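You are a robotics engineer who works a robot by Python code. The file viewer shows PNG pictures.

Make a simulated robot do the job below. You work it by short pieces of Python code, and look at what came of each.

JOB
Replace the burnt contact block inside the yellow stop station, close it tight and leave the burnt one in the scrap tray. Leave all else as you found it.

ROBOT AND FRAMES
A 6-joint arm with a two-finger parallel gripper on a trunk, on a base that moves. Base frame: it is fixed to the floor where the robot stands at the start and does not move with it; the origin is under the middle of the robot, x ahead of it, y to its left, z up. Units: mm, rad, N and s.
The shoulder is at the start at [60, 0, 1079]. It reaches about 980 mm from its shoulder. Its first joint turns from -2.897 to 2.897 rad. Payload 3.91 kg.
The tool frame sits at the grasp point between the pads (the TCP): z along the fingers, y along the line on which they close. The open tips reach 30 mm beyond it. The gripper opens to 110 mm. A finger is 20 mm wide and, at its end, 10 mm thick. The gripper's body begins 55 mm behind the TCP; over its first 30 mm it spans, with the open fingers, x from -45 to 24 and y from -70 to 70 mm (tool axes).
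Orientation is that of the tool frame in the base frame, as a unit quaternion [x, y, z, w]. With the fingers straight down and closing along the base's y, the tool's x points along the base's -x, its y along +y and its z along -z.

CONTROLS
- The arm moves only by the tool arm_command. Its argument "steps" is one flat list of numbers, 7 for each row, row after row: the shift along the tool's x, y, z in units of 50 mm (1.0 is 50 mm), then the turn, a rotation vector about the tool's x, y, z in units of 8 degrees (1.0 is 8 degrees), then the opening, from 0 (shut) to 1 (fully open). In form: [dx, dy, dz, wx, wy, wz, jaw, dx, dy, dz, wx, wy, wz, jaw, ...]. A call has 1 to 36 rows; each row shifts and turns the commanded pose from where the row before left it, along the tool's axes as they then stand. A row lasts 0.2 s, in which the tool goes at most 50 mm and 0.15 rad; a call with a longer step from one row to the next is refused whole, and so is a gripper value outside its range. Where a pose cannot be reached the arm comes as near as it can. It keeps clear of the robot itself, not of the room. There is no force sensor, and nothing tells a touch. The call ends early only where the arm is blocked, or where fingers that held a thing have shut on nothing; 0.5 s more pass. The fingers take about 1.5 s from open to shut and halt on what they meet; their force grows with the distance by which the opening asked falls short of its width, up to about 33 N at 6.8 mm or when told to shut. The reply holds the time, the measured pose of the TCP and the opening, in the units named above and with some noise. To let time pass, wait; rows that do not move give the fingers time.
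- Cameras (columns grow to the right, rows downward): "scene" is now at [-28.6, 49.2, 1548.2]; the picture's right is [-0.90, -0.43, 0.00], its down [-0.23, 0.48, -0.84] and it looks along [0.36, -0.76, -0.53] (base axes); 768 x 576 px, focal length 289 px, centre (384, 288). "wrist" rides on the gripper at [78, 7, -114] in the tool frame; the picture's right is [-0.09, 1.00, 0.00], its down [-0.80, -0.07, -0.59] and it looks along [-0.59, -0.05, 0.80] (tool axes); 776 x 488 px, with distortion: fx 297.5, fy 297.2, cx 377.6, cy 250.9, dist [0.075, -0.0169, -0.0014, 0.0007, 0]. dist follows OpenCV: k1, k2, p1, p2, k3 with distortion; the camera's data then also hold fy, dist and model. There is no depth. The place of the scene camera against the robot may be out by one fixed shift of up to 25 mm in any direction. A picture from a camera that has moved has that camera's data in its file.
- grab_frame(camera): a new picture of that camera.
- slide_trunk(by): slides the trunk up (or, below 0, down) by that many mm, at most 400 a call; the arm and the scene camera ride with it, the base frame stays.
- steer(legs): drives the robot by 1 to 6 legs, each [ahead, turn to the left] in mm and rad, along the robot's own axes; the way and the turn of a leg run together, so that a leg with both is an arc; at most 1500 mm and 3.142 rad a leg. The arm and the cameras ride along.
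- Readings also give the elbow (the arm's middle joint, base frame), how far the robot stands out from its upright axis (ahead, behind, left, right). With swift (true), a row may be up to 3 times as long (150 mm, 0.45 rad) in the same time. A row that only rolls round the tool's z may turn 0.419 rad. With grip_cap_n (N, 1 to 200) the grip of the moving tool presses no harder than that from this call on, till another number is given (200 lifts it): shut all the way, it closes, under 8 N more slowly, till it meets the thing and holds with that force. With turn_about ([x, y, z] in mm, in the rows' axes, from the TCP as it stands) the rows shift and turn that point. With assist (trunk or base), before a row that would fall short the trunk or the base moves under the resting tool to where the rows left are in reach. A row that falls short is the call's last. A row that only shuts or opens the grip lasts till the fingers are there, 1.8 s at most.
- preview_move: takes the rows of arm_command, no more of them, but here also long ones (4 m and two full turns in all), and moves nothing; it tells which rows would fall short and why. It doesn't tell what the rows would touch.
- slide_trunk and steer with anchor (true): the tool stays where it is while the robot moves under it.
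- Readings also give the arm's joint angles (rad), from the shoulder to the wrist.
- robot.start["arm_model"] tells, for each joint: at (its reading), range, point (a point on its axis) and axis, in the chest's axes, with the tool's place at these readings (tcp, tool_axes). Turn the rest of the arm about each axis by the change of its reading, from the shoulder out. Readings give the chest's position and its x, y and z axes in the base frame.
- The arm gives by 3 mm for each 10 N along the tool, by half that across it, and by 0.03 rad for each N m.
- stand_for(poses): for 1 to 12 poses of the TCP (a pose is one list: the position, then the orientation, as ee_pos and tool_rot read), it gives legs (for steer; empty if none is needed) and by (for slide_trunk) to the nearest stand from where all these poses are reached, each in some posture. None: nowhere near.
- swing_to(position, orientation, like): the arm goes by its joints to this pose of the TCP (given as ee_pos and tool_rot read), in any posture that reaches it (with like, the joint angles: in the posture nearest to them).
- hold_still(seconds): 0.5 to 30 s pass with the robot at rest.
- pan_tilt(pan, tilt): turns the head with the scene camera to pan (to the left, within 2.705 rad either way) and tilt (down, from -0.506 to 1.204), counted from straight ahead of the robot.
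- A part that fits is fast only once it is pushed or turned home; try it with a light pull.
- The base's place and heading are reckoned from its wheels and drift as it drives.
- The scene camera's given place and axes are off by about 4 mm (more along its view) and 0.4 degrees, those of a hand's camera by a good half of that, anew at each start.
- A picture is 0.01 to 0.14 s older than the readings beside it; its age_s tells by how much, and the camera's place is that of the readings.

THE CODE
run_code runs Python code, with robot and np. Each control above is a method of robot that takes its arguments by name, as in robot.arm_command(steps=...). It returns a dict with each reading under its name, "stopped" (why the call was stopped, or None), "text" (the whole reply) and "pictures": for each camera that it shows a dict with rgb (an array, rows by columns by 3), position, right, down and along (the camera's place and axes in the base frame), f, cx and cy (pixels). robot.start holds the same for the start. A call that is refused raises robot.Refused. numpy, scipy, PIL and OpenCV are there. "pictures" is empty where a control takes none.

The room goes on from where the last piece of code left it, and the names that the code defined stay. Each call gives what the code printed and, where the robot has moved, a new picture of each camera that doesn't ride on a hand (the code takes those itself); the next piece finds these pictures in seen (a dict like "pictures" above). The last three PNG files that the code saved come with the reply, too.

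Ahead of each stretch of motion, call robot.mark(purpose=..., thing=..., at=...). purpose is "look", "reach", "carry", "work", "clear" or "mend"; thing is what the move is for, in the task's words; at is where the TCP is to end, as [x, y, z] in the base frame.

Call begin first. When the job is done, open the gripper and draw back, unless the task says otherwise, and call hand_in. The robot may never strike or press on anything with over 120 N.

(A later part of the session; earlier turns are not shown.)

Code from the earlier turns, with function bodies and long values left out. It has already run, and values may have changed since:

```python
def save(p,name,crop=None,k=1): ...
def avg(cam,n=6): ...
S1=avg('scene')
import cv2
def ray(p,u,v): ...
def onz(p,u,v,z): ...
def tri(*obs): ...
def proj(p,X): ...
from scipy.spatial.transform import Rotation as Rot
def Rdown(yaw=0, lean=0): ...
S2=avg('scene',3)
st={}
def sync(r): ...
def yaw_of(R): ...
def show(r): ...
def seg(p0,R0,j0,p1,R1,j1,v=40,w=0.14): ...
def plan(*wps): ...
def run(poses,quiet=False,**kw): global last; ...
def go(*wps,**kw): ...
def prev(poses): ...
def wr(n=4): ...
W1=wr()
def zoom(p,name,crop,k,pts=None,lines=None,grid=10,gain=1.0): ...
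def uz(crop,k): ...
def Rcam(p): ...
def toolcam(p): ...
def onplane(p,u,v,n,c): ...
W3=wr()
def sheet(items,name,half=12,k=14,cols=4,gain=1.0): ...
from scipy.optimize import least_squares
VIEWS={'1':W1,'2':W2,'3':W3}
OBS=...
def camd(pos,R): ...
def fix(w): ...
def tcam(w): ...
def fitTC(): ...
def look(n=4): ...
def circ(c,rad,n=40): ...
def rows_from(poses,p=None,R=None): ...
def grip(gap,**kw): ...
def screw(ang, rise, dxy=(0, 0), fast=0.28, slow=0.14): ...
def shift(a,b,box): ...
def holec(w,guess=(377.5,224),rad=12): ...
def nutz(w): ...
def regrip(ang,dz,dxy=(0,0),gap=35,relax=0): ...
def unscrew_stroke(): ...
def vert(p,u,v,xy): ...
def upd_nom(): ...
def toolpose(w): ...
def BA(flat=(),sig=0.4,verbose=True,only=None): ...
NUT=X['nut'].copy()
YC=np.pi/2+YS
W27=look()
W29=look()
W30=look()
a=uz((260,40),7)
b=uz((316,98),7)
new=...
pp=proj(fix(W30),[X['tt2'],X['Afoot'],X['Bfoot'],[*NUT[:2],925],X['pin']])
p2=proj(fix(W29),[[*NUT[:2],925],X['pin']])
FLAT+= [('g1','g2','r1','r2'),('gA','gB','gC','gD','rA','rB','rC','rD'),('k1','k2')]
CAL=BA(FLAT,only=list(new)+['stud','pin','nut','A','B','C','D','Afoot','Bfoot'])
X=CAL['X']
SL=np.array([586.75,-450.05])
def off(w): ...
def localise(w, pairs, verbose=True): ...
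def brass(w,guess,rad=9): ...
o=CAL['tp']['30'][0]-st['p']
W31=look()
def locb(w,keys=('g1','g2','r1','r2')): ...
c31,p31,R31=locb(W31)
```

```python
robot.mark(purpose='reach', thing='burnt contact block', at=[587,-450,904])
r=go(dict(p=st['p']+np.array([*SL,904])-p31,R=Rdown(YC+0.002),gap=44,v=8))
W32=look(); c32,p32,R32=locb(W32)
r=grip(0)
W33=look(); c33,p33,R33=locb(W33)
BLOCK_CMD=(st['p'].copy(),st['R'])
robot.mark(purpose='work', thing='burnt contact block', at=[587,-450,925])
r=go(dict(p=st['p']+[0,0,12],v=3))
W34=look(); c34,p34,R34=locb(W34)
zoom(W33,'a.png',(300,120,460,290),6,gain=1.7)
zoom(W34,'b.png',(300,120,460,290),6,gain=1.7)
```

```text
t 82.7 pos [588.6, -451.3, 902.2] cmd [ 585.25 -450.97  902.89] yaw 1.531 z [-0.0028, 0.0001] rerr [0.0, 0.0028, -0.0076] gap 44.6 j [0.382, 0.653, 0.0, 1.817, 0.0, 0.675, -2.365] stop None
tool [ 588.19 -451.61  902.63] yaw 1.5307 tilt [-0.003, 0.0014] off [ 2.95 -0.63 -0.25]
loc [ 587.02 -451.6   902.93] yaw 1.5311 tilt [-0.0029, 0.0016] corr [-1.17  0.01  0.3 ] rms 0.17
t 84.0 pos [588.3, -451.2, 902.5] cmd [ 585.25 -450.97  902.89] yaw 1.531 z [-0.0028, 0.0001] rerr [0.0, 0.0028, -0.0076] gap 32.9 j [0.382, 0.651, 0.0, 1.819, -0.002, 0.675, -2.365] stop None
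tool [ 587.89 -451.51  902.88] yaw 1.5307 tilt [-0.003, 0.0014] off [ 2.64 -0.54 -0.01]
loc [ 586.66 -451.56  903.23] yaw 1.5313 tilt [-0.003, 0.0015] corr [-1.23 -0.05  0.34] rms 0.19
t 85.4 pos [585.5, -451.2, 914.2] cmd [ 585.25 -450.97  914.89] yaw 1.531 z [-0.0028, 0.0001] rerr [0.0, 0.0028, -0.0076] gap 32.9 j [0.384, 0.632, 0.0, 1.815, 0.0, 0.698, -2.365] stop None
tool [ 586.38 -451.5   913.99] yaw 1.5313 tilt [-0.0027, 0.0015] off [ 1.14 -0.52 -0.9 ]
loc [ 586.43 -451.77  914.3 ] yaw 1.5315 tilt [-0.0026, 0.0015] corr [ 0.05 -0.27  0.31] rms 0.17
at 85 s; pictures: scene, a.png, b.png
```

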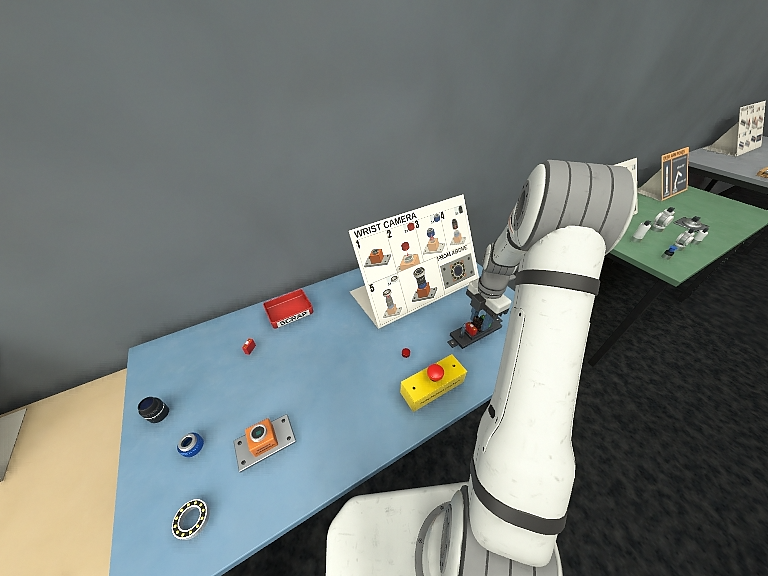

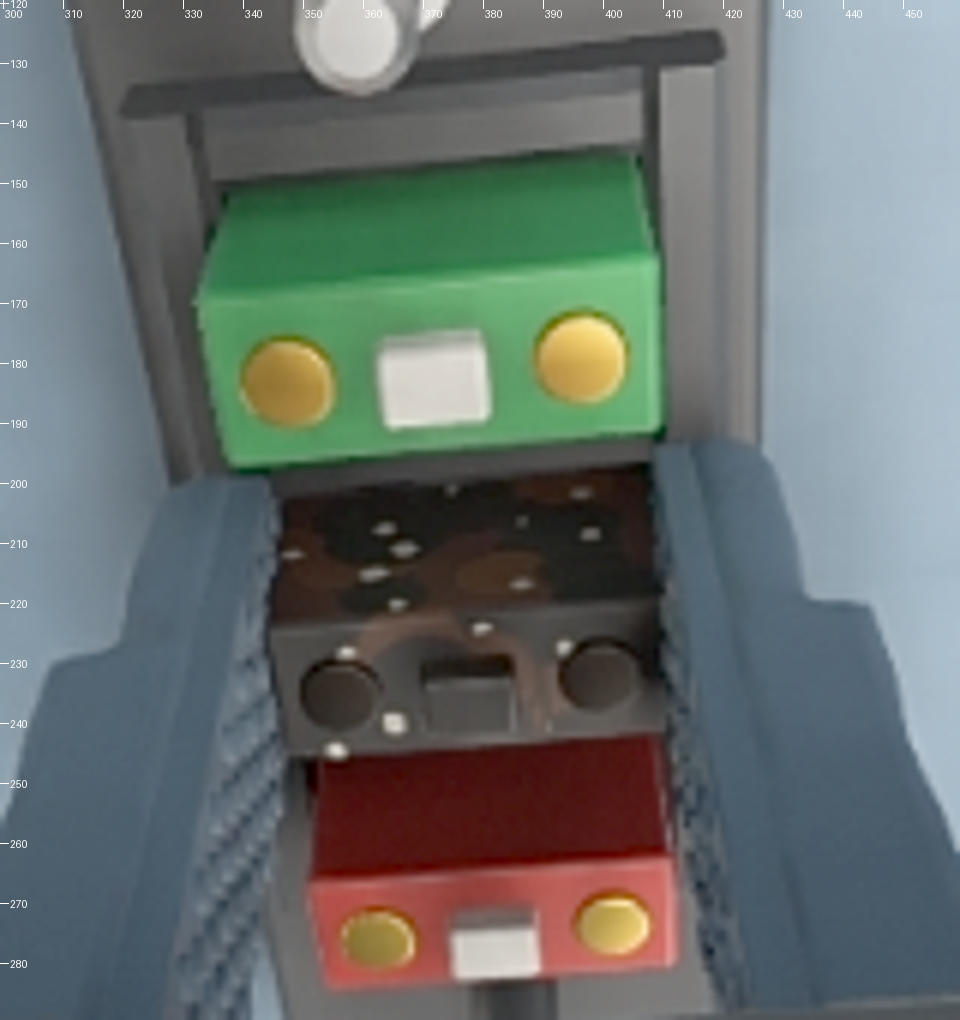

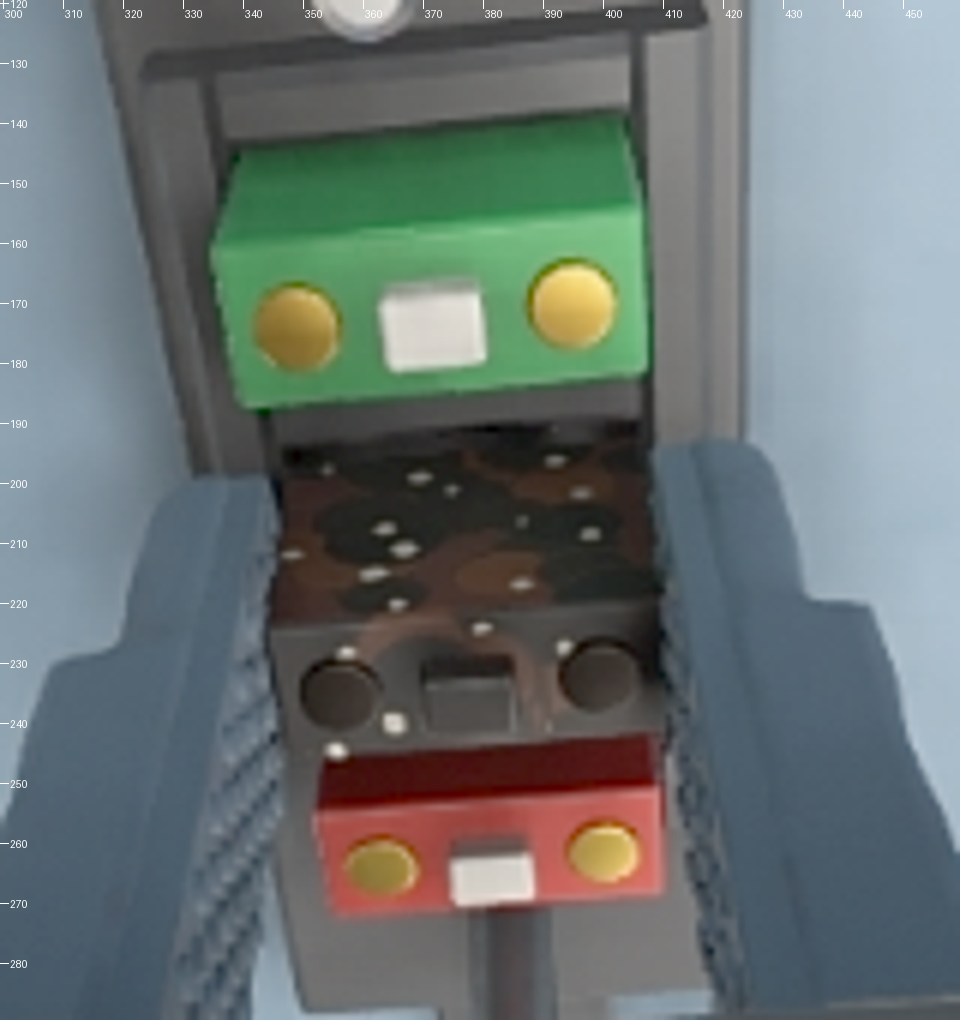

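```python
robot.mark(purpose='carry', thing='burnt contact block', at=[950,20,900])
r=go(dict(p=st['p']+[0,0,25],v=12),dict(p=[*st['p'][:2],995],v=30))
W35=look(); c35,p35,R35=locb(W35,keys=('g1','g2'))
zoom(W35,'a.png',(320,90,440,250),7,gain=1.9)
F27=fix(W27)
cap=tri((F27,185,225.5),(fix(W3),99.5,263.5)); print(cap)
cardc=onz(F27,32,259,849); print(cardc, onz(fix(W1),766,140,849))
S5=avg('scene',4)
pairs=[(X['nut'],497,305),(X['T'],577,339.5),(X['pin'],464.3,324.5),(cap[0],405.7,351.5),(cardc,379,327.5),(np.array([514.5,-226.5,922]),435.3,372)]
def scam(e,p=S2):
    q=dict(p); R=Rot.from_rotvec(e[3:]); q['position']=p['position']+e[:3]
    for k in('right','down','along'): q[k]=R.apply(p[k])
    return q
so=least_squares(lambda e:np.concatenate([(proj(scam(e),[q[0] for q in pairs])-[q[1:] for q in pairs]).ravel()/0.7,e[:3]/20,e[3:]/0.007]),np.zeros(6),x_scale=[1,1,1,.002,.002,.002])
print(so.x,so.fun[:-6]*.7); SE=so.x; SC=scam(SE,S5)
zoom(SC,'b.png',(230,280,330,365),12)
```

```text
t 86.9 pos [584.6, -451.2, 993.9] cmd [ 585.25 -450.97  995.  ] yaw 1.531 z [-0.0028, 0.0001] rerr [0.0, 0.0028, -0.0076] gap 32.9 j [0.386, 0.501, 0.0, 1.78, 0.0, 0.864, -2.368] stop None
tool [ 584.1  -451.17  993.89] yaw 1.5320 tilt [-0.0038, 0.0016] off [-1.14 -0.2  -1.11]
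loc [ 583.81 -451.1   993.95] yaw 1.5320 tilt [-0.0039, 0.0017] corr [-0.29  0.08  0.06] rms 0.11
(array([ 631.97, -225.31,  857.28]), [0.56, 0.56])
[ 748.   -207.86  849.  ] [ 752.4  -203.41  849.  ]
[  7.27 -13.65   9.27   0.     0.     0.  ] [ 0.36  0.74 -0.11 -0.14  0.39 -0.84 -0.3   0.24 -0.18  0.73 -0.13 -0.6 ]
at 87 s; pictures: scene, a.png, b.png
```

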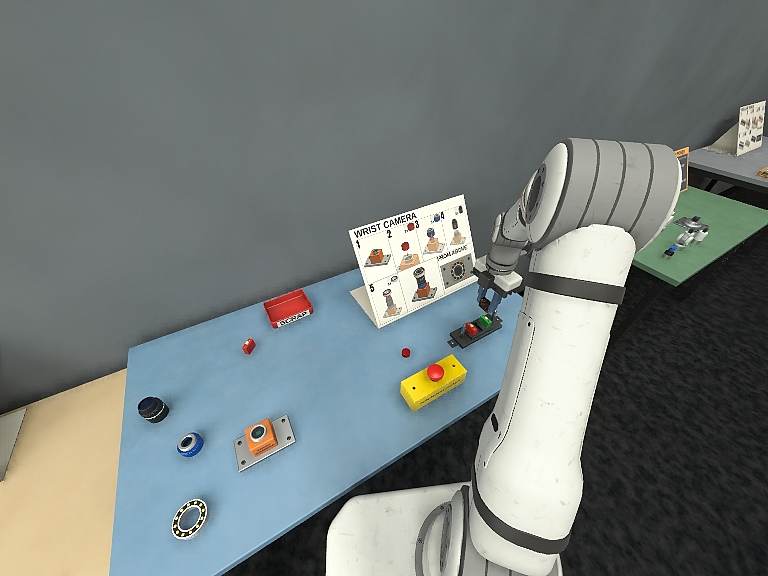

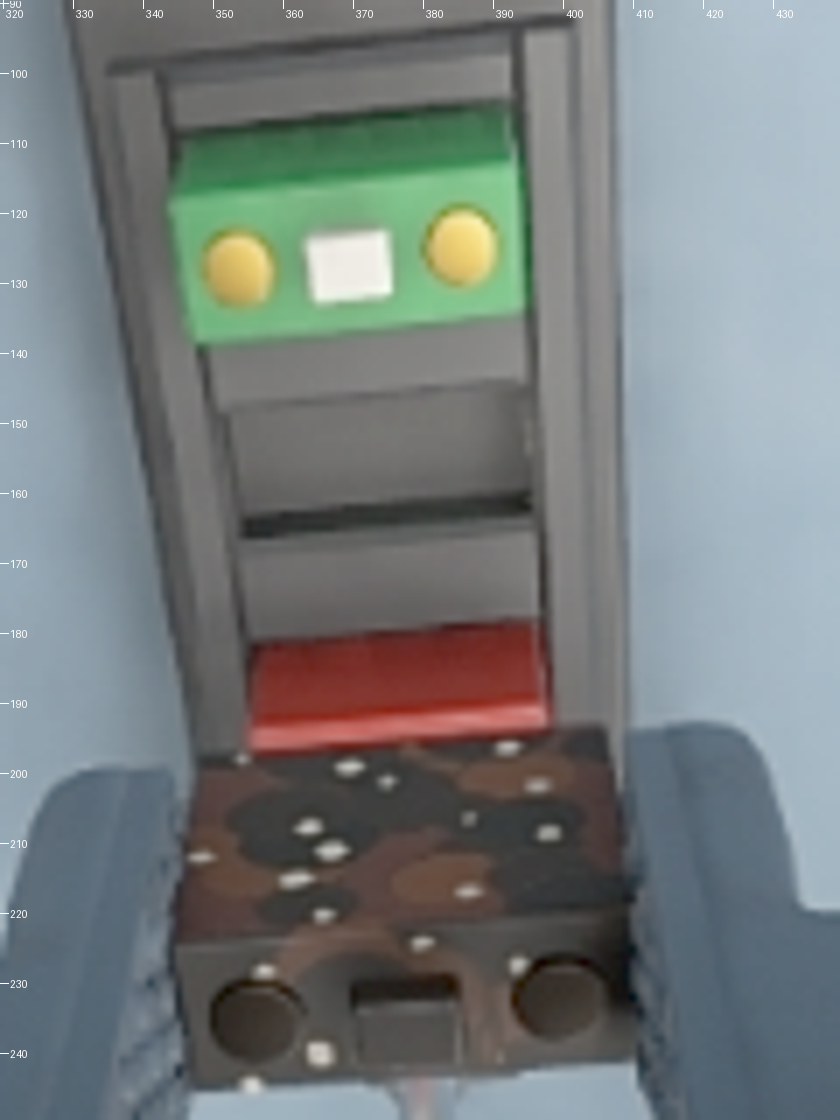

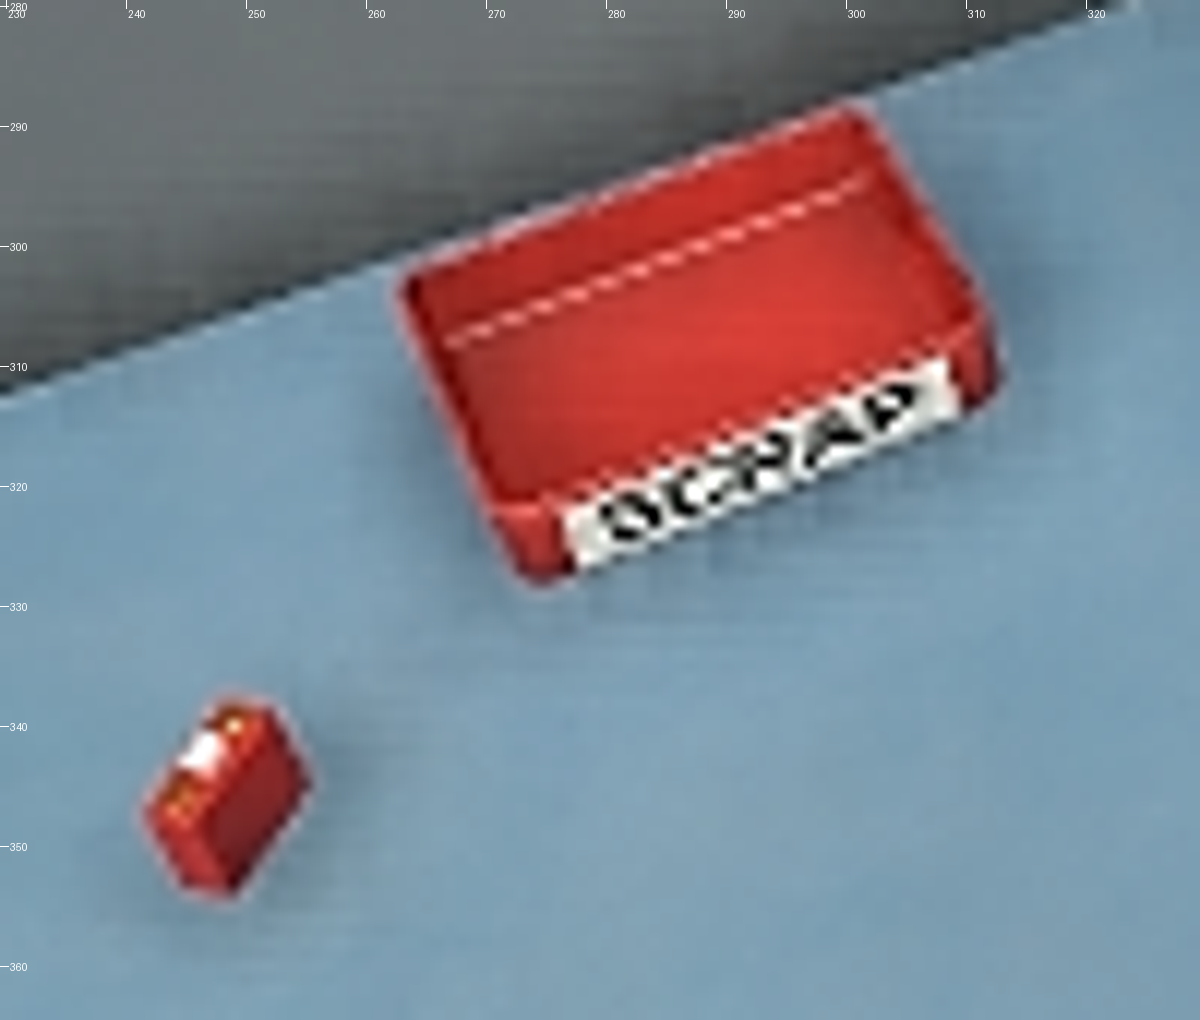

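```python
print('tray foot',onz(SC,273.5,328.7,849),onz(SC,313,312.3,849))
print('rim',[onz(SC,u,v,875) for u,v in [(262,302.5),(300.7,287.3),(312,305.7),(271,322.7)]])
sp=onz(SC,246.3,342.2,882); e1=onz(SC,249,339.7,881);e2=onz(SC,244.5,346,881); f1=onz(SC,255.5,345,849); f2=onz(SC,249,354.3,849)
print('spare',sp,np.arctan2(*(e1-e2)[1::-1]),np.arctan2(*(f1-f2)[1::-1]),f1,f2)
print('table back',onz(SC,230,312.5,849),onz(SC,320,281,849))
print('card top L',tri((SC,349,230.5),(scam(SE,S1),456,195)), onz(SC,349,230.5,1110),'card rear foot',onz(SC,349.5,292,849))
T35=tcam(W35); print('blk bottom',onplane(T35,376,195.7,[1,0,0],5.5),'top',onplane(T35,376,221.5,[1,0,0],5.5))
print('pocket',[onz(c35,u,v,870) for u,v in [(352.3,148),(395,143.7),(395.5,163),(354,166.5)]])
print('wall?',onz(SC,0,409,820),onz(SC,126,369,820))
```

```text
tray foot [912.09  65.41 849.  ] [913.1  -61.15 849.  ]
rim [array([1012.37,   66.87,  875.  ]), array([1016.75,  -62.34,  875.  ]), array([916.65, -63.78, 875.  ]), array([914.15,  65.49, 875.  ])]
spare [872.77 143.08 882.  ] -0.7836676081963785 -0.7961433399892406 [879.46 126.42 849.  ] [856.79 149.59 849.  ]
table back [1049.77  165.37  849.  ] [1042.22 -137.66  849.  ]
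card top L (array([ 872.95, -189.83, 1128.37]), [4.55, 4.55]) [ 901.57 -206.85 1110.  ] card rear foot [ 936.59 -202.46  849.  ]
blk bottom [ 5.5  -0.43 39.99] top [ 5.5  -0.23 11.67]
pocket [array([ 602.67, -458.59,  870.  ]), array([ 569.01, -457.66,  870.  ]), array([ 569.93, -442.45,  870.  ]), array([ 603.93, -443.82,  870.  ])]
wall? [1039.59  722.32  820.  ] [1010.22  457.05  820.  ]
at 87 s; pictures: none, as the robot has not moved
```

```python
print('wall foot',onz(S1,660,335,0),onz(S1,730,330,0))
from scipy.interpolate import PchipInterpolator
def curve(pts,yaw1=None,gap=None,v=42,w=0.14,yaw0=None,turn=(0,1)):
    pts=np.array([st['p']]+[list(q) for q in pts],float); s_=np.r_[0,np.cumsum(np.linalg.norm(np.diff(pts,axis=0),axis=1))]
    f=PchipInterpolator(s_,pts); d=f(np.linspace(0,s_[-1],600)); L=np.r_[0,np.cumsum(np.linalg.norm(np.diff(d,axis=0),axis=1))]
    y0=yaw_of(st['R']) if yaw0 is None else yaw0; y1=y0 if yaw1 is None else yaw1; j0=st['jaw']; j1=j0 if gap is None else gap/110
    n=int(max(np.ceil(L[-1]/v),np.ceil(abs(y1-y0)/w/(turn[1]-turn[0])))); out=[]
    for i in range(1,n+1):
        t=i/n; k=np.clip((t-turn[0])/(turn[1]-turn[0]),0,1)
        out.append((np.array([np.interp(t*L[-1],L,d[:,a]) for a in range(3)]),Rdown(y0+(y1-y0)*k),j0+(j1-j0)*t))
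    return out
P=curve([[650,-170,1005],[780,-25,1000],[925,5,965]],yaw1=0.35)
prev(P+seg(*P[-1],[945,5,893],P[-1][1],0))
robot.mark(purpose='carry', thing='burnt contact block', at=[945,5,893])
r=run(P)
W36=look(); F36=fix(W36)
rim=[[1012.4,66.9,875],[1016.7,-62.3,875],[916.6,-63.8,875],[914.1,65.5,875]]
zoom(W36,'a.png',(0,0,776,488),2,pts=proj(F36,rim+[sp]),grid=50)
```

```text
wall foot [ 1023.9  -1790.84     0.  ] [ 1016.21 -2291.41     0.  ]
every row is in reach
t 90.7 pos [927.9, 3.5, 969.3] cmd [925.   5. 965.] yaw 0.346 z [-0.002, -0.0003] rerr [-0.0003, 0.002, -0.0042] gap 32.9 j [-0.538, 0.948, 0.0, 1.025, 0.0, 1.171, -0.258] stop None
tool [927.87   4.46 968.72] yaw 0.3467 tilt [-0.0005, -0.0002] off [ 2.87 -0.54  3.72]
at 91 s; pictures: scene, a.png
```

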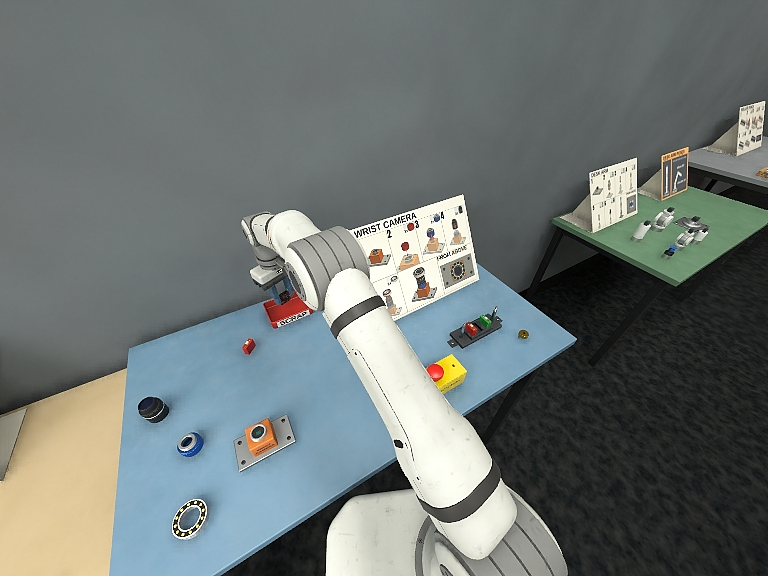

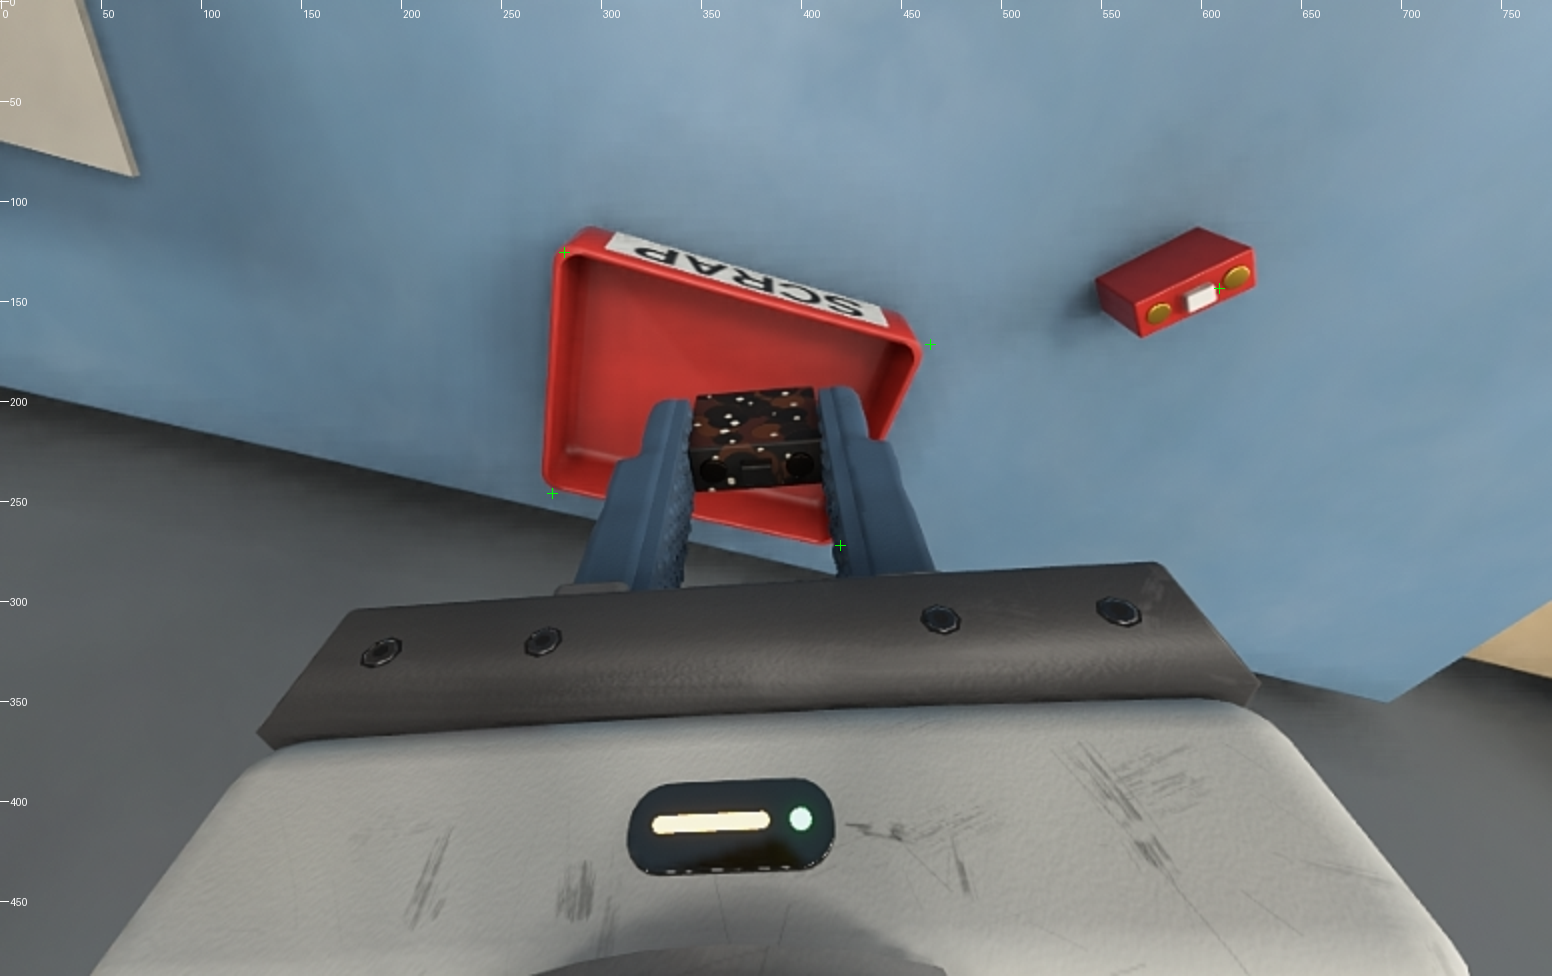

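```python
r=go(dict(p=[946,1,930],v=25),dict(p=[946,1,900],v=15),dict(p=[946,1,889.5],v=4))
W37=look(); F37=fix(W37)
print(shift(W36,W37,(350,200,405,240)))
zoom(W37,'a.png',(150,60,776,400),2,grid=50)
```

```text
t 92.4 pos [949.0, -0.8, 895.8] cmd [946.    1.  889.5] yaw 0.348 z [0.0056, 0.003] rerr [0.003, -0.0056, -0.0023] gap 32.9 j [-0.529, 1.094, 0.0, 0.935, 0.0, 1.107, -0.269] stop None
tool [948.79  -0.55 895.23] yaw 0.3473 tilt [0.0052, 0.0021] off [ 2.79 -1.55  5.73]
(array([-0.01,  0.03]), 0.918)
at 92 s; pictures: scene, a.png
```

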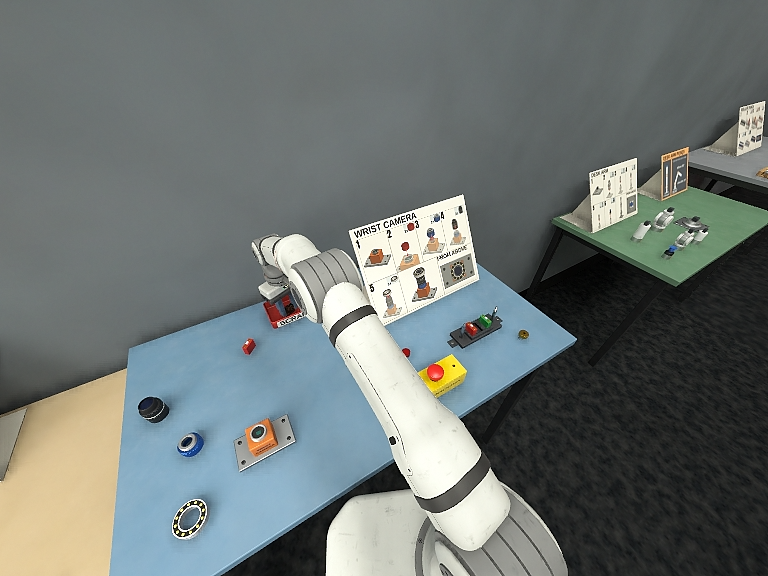

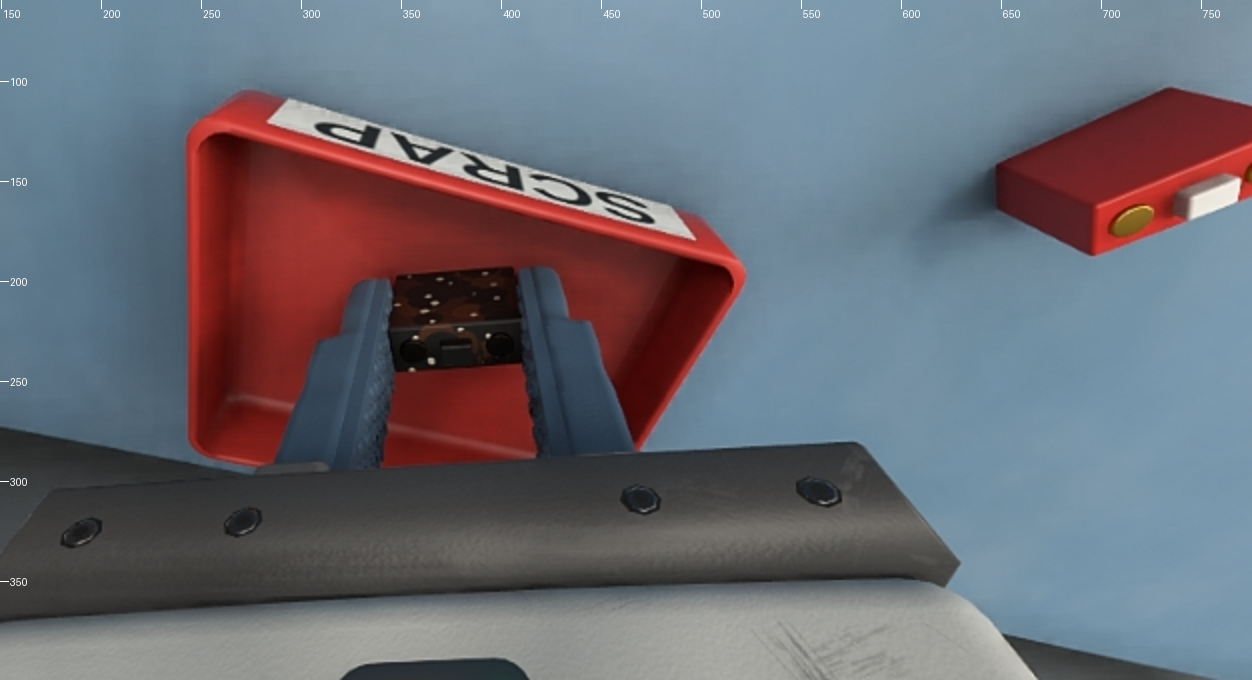

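```python
zoom(W36,'a.png',(535,100,640,180),10,gain=1.5)
zoom(W37,'b.png',(636,90,776,200),8,gain=1.5)
a=uz((150,60),2)
for n,p1,p2 in [('foot1',(598.5,113),a(1169,87)),('foot2',(547.7,140),a(996,166)),('foot3',(548.5,153.5),a(996,208)),('top2',(568.5,151),a(1094,205)),('top3',(570.3,168.5),a(1093,256)),('br',(579,156.5),a(1132,220))]:
    print(n,tri((F36,*p1),(F37,*p2)),onz(F36,*p1,849),onz(F37,*p2,849))
```

```text
foot1 (array([860.43, 147.4 , 848.61]), [0.03, 0.03]) [860.38 147.12 849.  ] [860.48 147.01 849.  ]
foot2 (array([884.69, 125.41, 847.23]), [0.14, 0.14]) [884.56 124.39 849.  ] [884.39 123.75 849.  ]
foot3 (array([892.72, 128.81, 852.55]), [0.17, 0.17]) [893.21 130.99 849.  ] [893.42 132.27 849.  ]
top2 (array([884.03, 126.51, 874.99]), [0.23, 0.23]) [888.07 144.21 849.  ] [887.04 155.22 849.  ]
top3 (array([893.46, 133.16, 878.04]), [0.04, 0.04]) [899.62 154.25 849.  ] [898.72 167.35 849.  ]
br (array([884.72, 132.78, 878.78]), [0.03, 0.03]) [889.87 154.45 849.  ] [888.08 167.92 849.  ]
at 92 s; pictures: a.png, b.png
```

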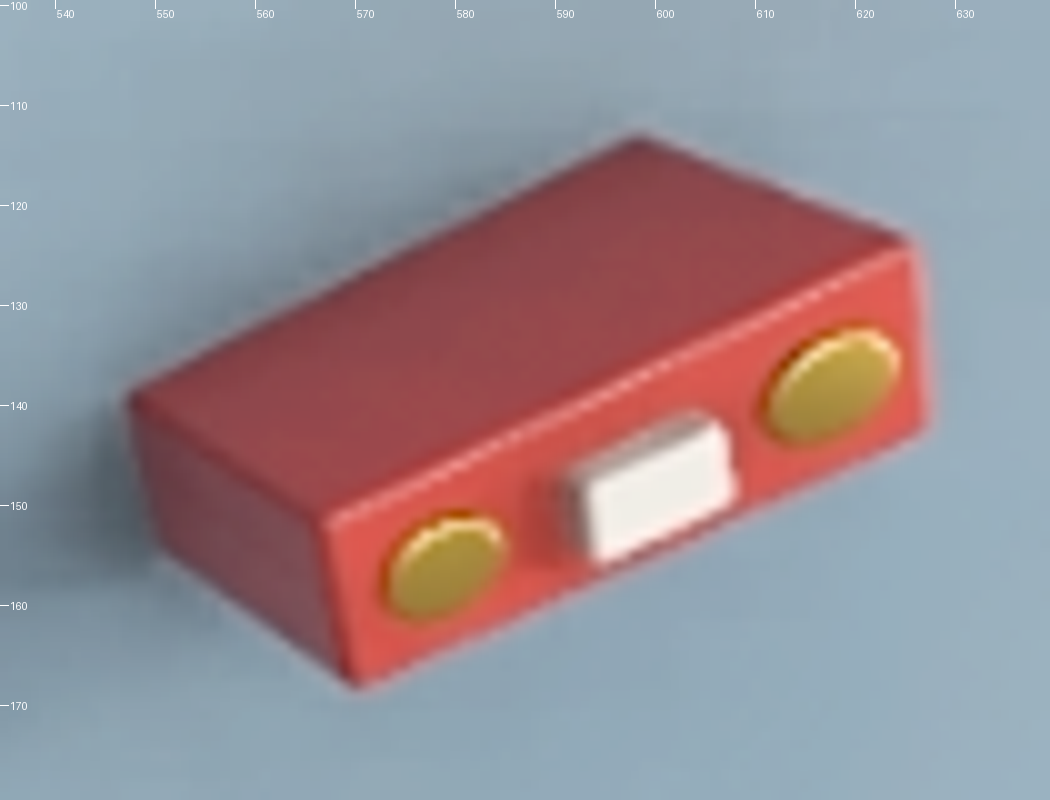

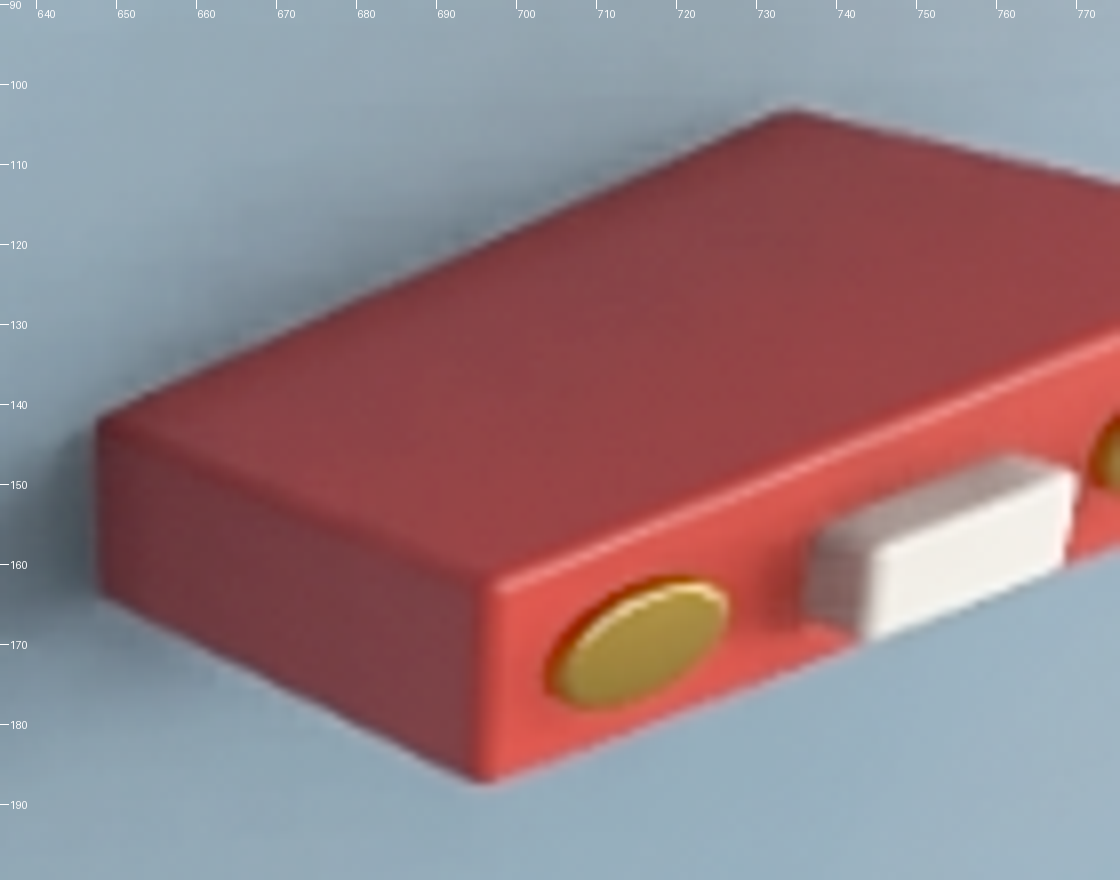

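```python
robot.mark(purpose='clear', thing='burnt contact block', at=[948,0,935])
r=grip(50)
W38=look()
r=go(dict(p=[946,1,930],v=20),quiet=True)
e1=onz(F36,579,156,880);e2=onz(F36,617.5,138,880); SP=(e1+e2)/2; YB=np.arctan2(*(e1-e2)[1::-1])+np.pi/2; print(SP,YB,np.linalg.norm(e1-e2))
robot.mark(purpose='reach', thing='new contact block', at=[877,140,892])
r=run(curve([[935,25,945],[890,118,945],[SP[0]-1,SP[1],924]],yaw1=YB,gap=54,v=32))
W39=look(); F39=fix(W39)
zoom(W39,'b.png',(300,130,460,270),7,pts=proj(F39,[e1,e2]),gain=1.4)
zoom(W38,'a.png',(300,130,460,270),4,gain=1.4)
```

```text
t 93.2 pos [946.5, -1.3, 889.0] cmd [946.    1.  889.5] yaw 0.348 z [0.0056, 0.003] rerr [0.003, -0.0056, -0.0023] gap 49.7 j [-0.529, 1.096, 0.0, 0.944, 0.002, 1.096, -0.269] stop None
tool [947.47  -0.84 889.45] yaw 0.3484 tilt [0.0056, 0.0015] off [ 1.47 -1.84 -0.05]
[876.52 139.4  880.  ] 0.7863184165125205 21.845781571777966
t 95.9 pos [877.4, 135.6, 925.0] cmd [875.52 139.4  924.  ] yaw 0.782 z [0.0015, -0.0037] rerr [-0.0037, -0.0015, -0.0041] gap 53.0 j [-0.738, 0.923, 0.0, 1.196, -0.003, 1.021, -0.49] stop None
tool [877.4  135.02 925.31] yaw 0.7819 tilt [0.0019, -0.0018] off [ 1.88 -4.38  1.31]
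at 96 s; pictures: scene, b.png, a.png
```

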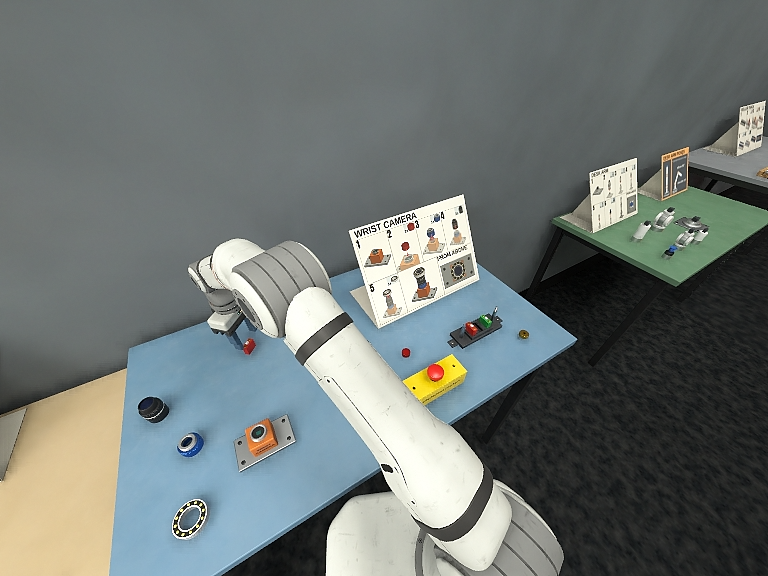

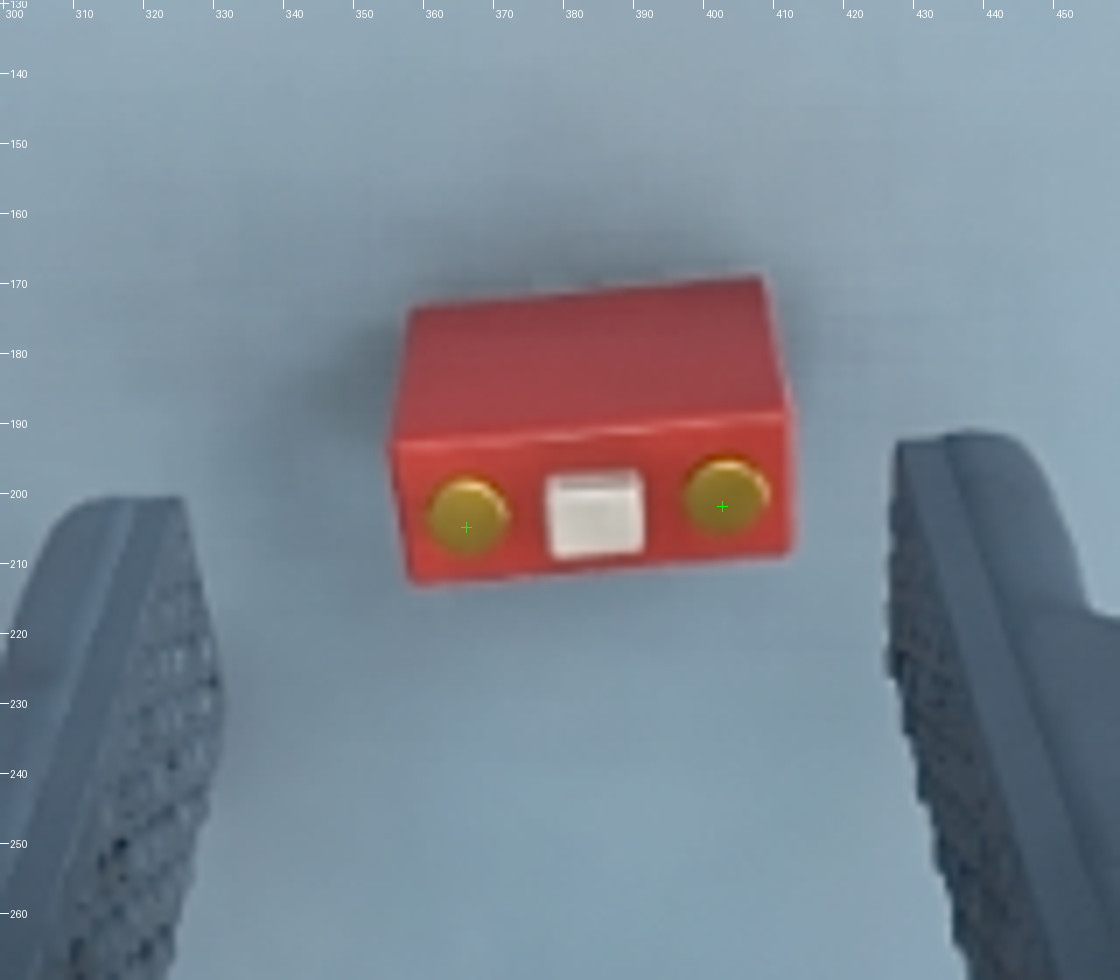

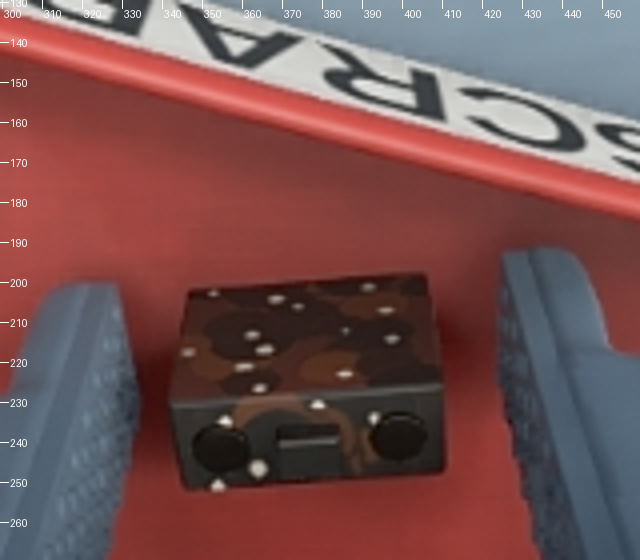

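```python
u1=brass(W39,(366,203));u2=brass(W39,(403,200))
print(tri((F39,*u1),(F36,579,156)),tri((F39,*u2),(F36,617.5,138)))
e1=onz(F39,*u1,880.3);e2=onz(F39,*u2,880.3); SP=(e1+e2)/2; YB2=np.arctan2(*(e1-e2)[1::-1])+np.pi/2; print(SP,YB2,np.linalg.norm(e1-e2))
f1=onz(F39,358,173,849);f2=onz(F39,408.7,168.6,849); print(np.arctan2(*(f1-f2)[1::-1])+np.pi/2)
p39,R39=toolpose(W39)
d=np.array([SP[0],SP[1],892.3])-p39
r=go(dict(p=st['p']+d*[1,1,0.5],R=Rdown(YB+0.004),gap=50,v=10),dict(p=st['p']+d,gap=46,v=7))
W40=look(); T40=tcam(W40)
u1=brass(W40,(356,235),11);u2=brass(W40,(399,232),11); zt=toolpose(W40)[0][2]-880.3
print(u1,u2,onz(T40,*u1,zt),onz(T40,*u2,zt))
zoom(W40,'b.png',(300,160,460,290),7,gain=1.4)
```

```text
(array([883.89, 131.36, 879.96]), [0.45, 0.45]) (array([868.44, 147.07, 879.58]), [0.47, 0.47])
[875.54 138.74 880.3 ] 0.7865652055948638 21.952253861841942
0.7856049448608503
t 97.5 pos [875.7, 140.2, 890.8] cmd [873.66 143.12 890.99] yaw 0.786 z [0.0015, -0.0037] rerr [-0.0037, -0.0015, -0.0044] gap 45.3 j [-0.749, 0.969, 0.0, 1.206, -0.003, 0.969, -0.485] stop None
tool [875.62 141.14 891.07] yaw 0.7859 tilt [0.0008, -0.0032] off [ 1.95 -1.98  0.09]
(np.float64(352.13793103448273), np.float64(231.68965517241378)) (np.float64(395.93388429752065), np.float64(228.53719008264463)) [  1.16 -12.59  10.77] [ 1.16  9.31 10.77]
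at 98 s; pictures: scene, b.png
```

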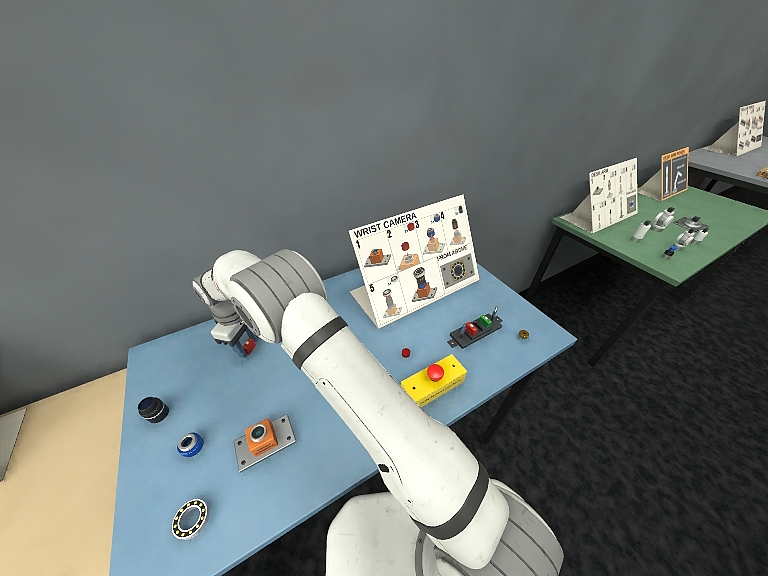

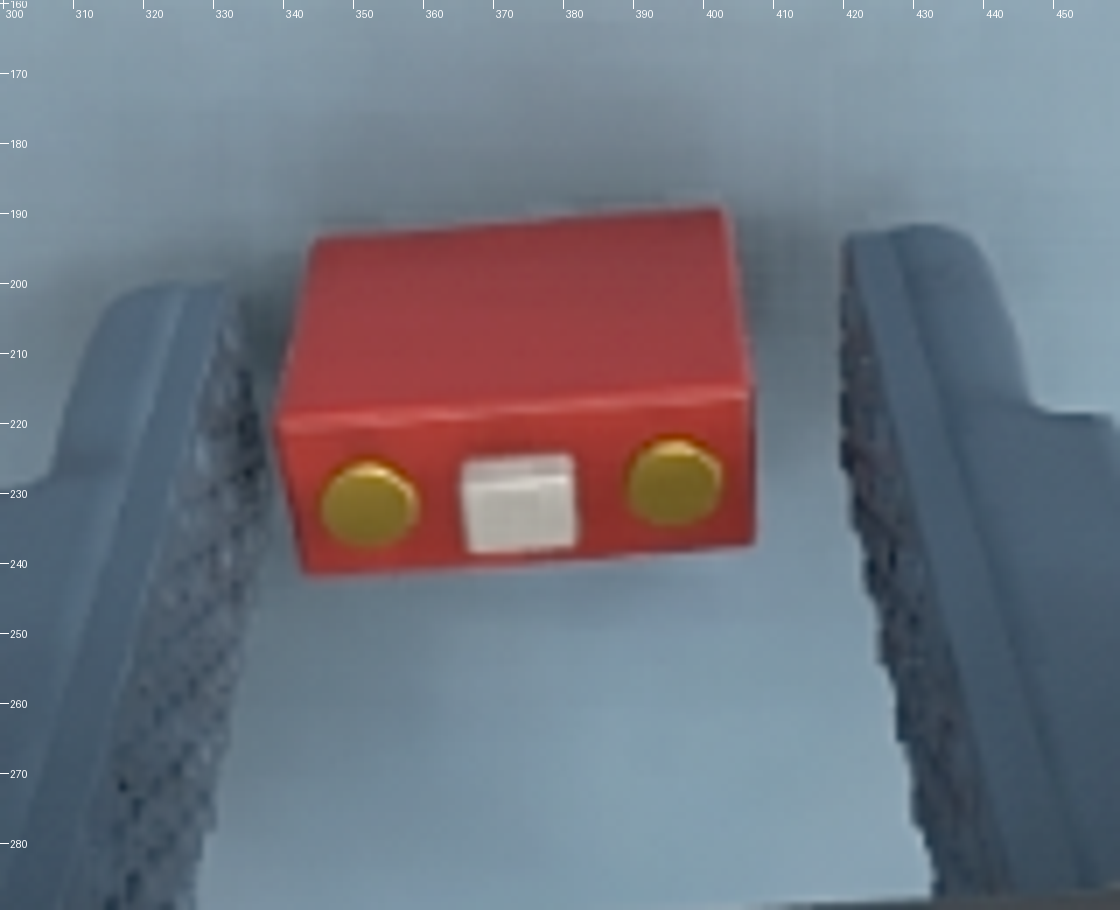

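```python
pp=st['p']+st['R'].apply([0.8,-1.3,-3.0])
r=run([(pp,st['R'],42/110),(pp,st['R'],0)])
W41=look(); T41=tcam(W41)
u1=brass(W41,(356,231),11);u2=brass(W41,(399,228),11); zt=toolpose(W41)[0][2]-880.3
print(u1,u2,onz(T41,*u1,zt),onz(T41,*u2,zt))
robot.mark(purpose='carry', thing='new contact block', at=[587,-450,905])
P=plan(dict(p=st['p']+[0,0,30],v=15))
r=run(P,quiet=True)
W42=look(2); print(shift(W41,W42,(345,210,408,240)))
r=run(curve([[850,105,975],[760,-20,1005],[650,-190,1005],[592,-400,1000],[585.5,-450,975]],yaw1=YC+0.004)+seg([585.5,-450,975],Rdown(YC+0.004),0,[585.3,-450.5,945],Rdown(YC+0.004),0,v=15))
W43=look(); c43,p43,R43=locb(W43,keys=('g1','g2'))
print(shift(W41,W43,(345,210,408,240)))
zoom(W43,'b.png',(300,100,460,270),7,gain=1.7)
```

```text
t 98.4 pos [875.5, 139.0, 895.2] cmd [874.02 141.64 893.99] yaw 0.786 z [0.0015, -0.0037] rerr [-0.0037, -0.0015, -0.0044] gap 32.8 j [-0.747, 0.963, 0.0, 1.208, -0.002, 0.972, -0.489] stop None
tool [875.86 139.35 894.7 ] yaw 0.7859 tilt [0.0012, -0.0031] off [ 1.84 -2.29  0.72]
(np.float64(356.47747747747746), np.float64(229.82882882882882)) (np.float64(399.0162601626016), np.float64(226.71544715447155)) [ -0.21 -10.8   14.4 ] [-0.18 10.98 14.4 ]
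tool [876.87 137.63 922.82] yaw 0.7856 tilt [0.0011, -0.0027] off [ 2.84 -4.01 -1.17]
(array([-0.04, -0.11]), 0.986)
t 103.7 pos [586.0, -451.0, 941.8] cmd [ 585.3 -450.5  945. ] yaw 1.531 z [0.0001, 0.0028] rerr [0.0028, -0.0, -0.0096] gap 32.8 j [0.384, 0.581, 0.0, 1.812, 0.003, 0.747, -2.367] stop None
tool [ 585.81 -450.57  942.46] yaw 1.5318 tilt [0.0011, 0.0022] off [ 0.51 -0.07 -2.54]
loc [ 586.19 -450.7   942.51] yaw 1.5319 tilt [0.0012, 0.0021] corr [ 0.38 -0.13  0.05] rms 0.08
(array([0.4 , 0.22]), 0.733)
at 104 s; pictures: scene, b.png
```

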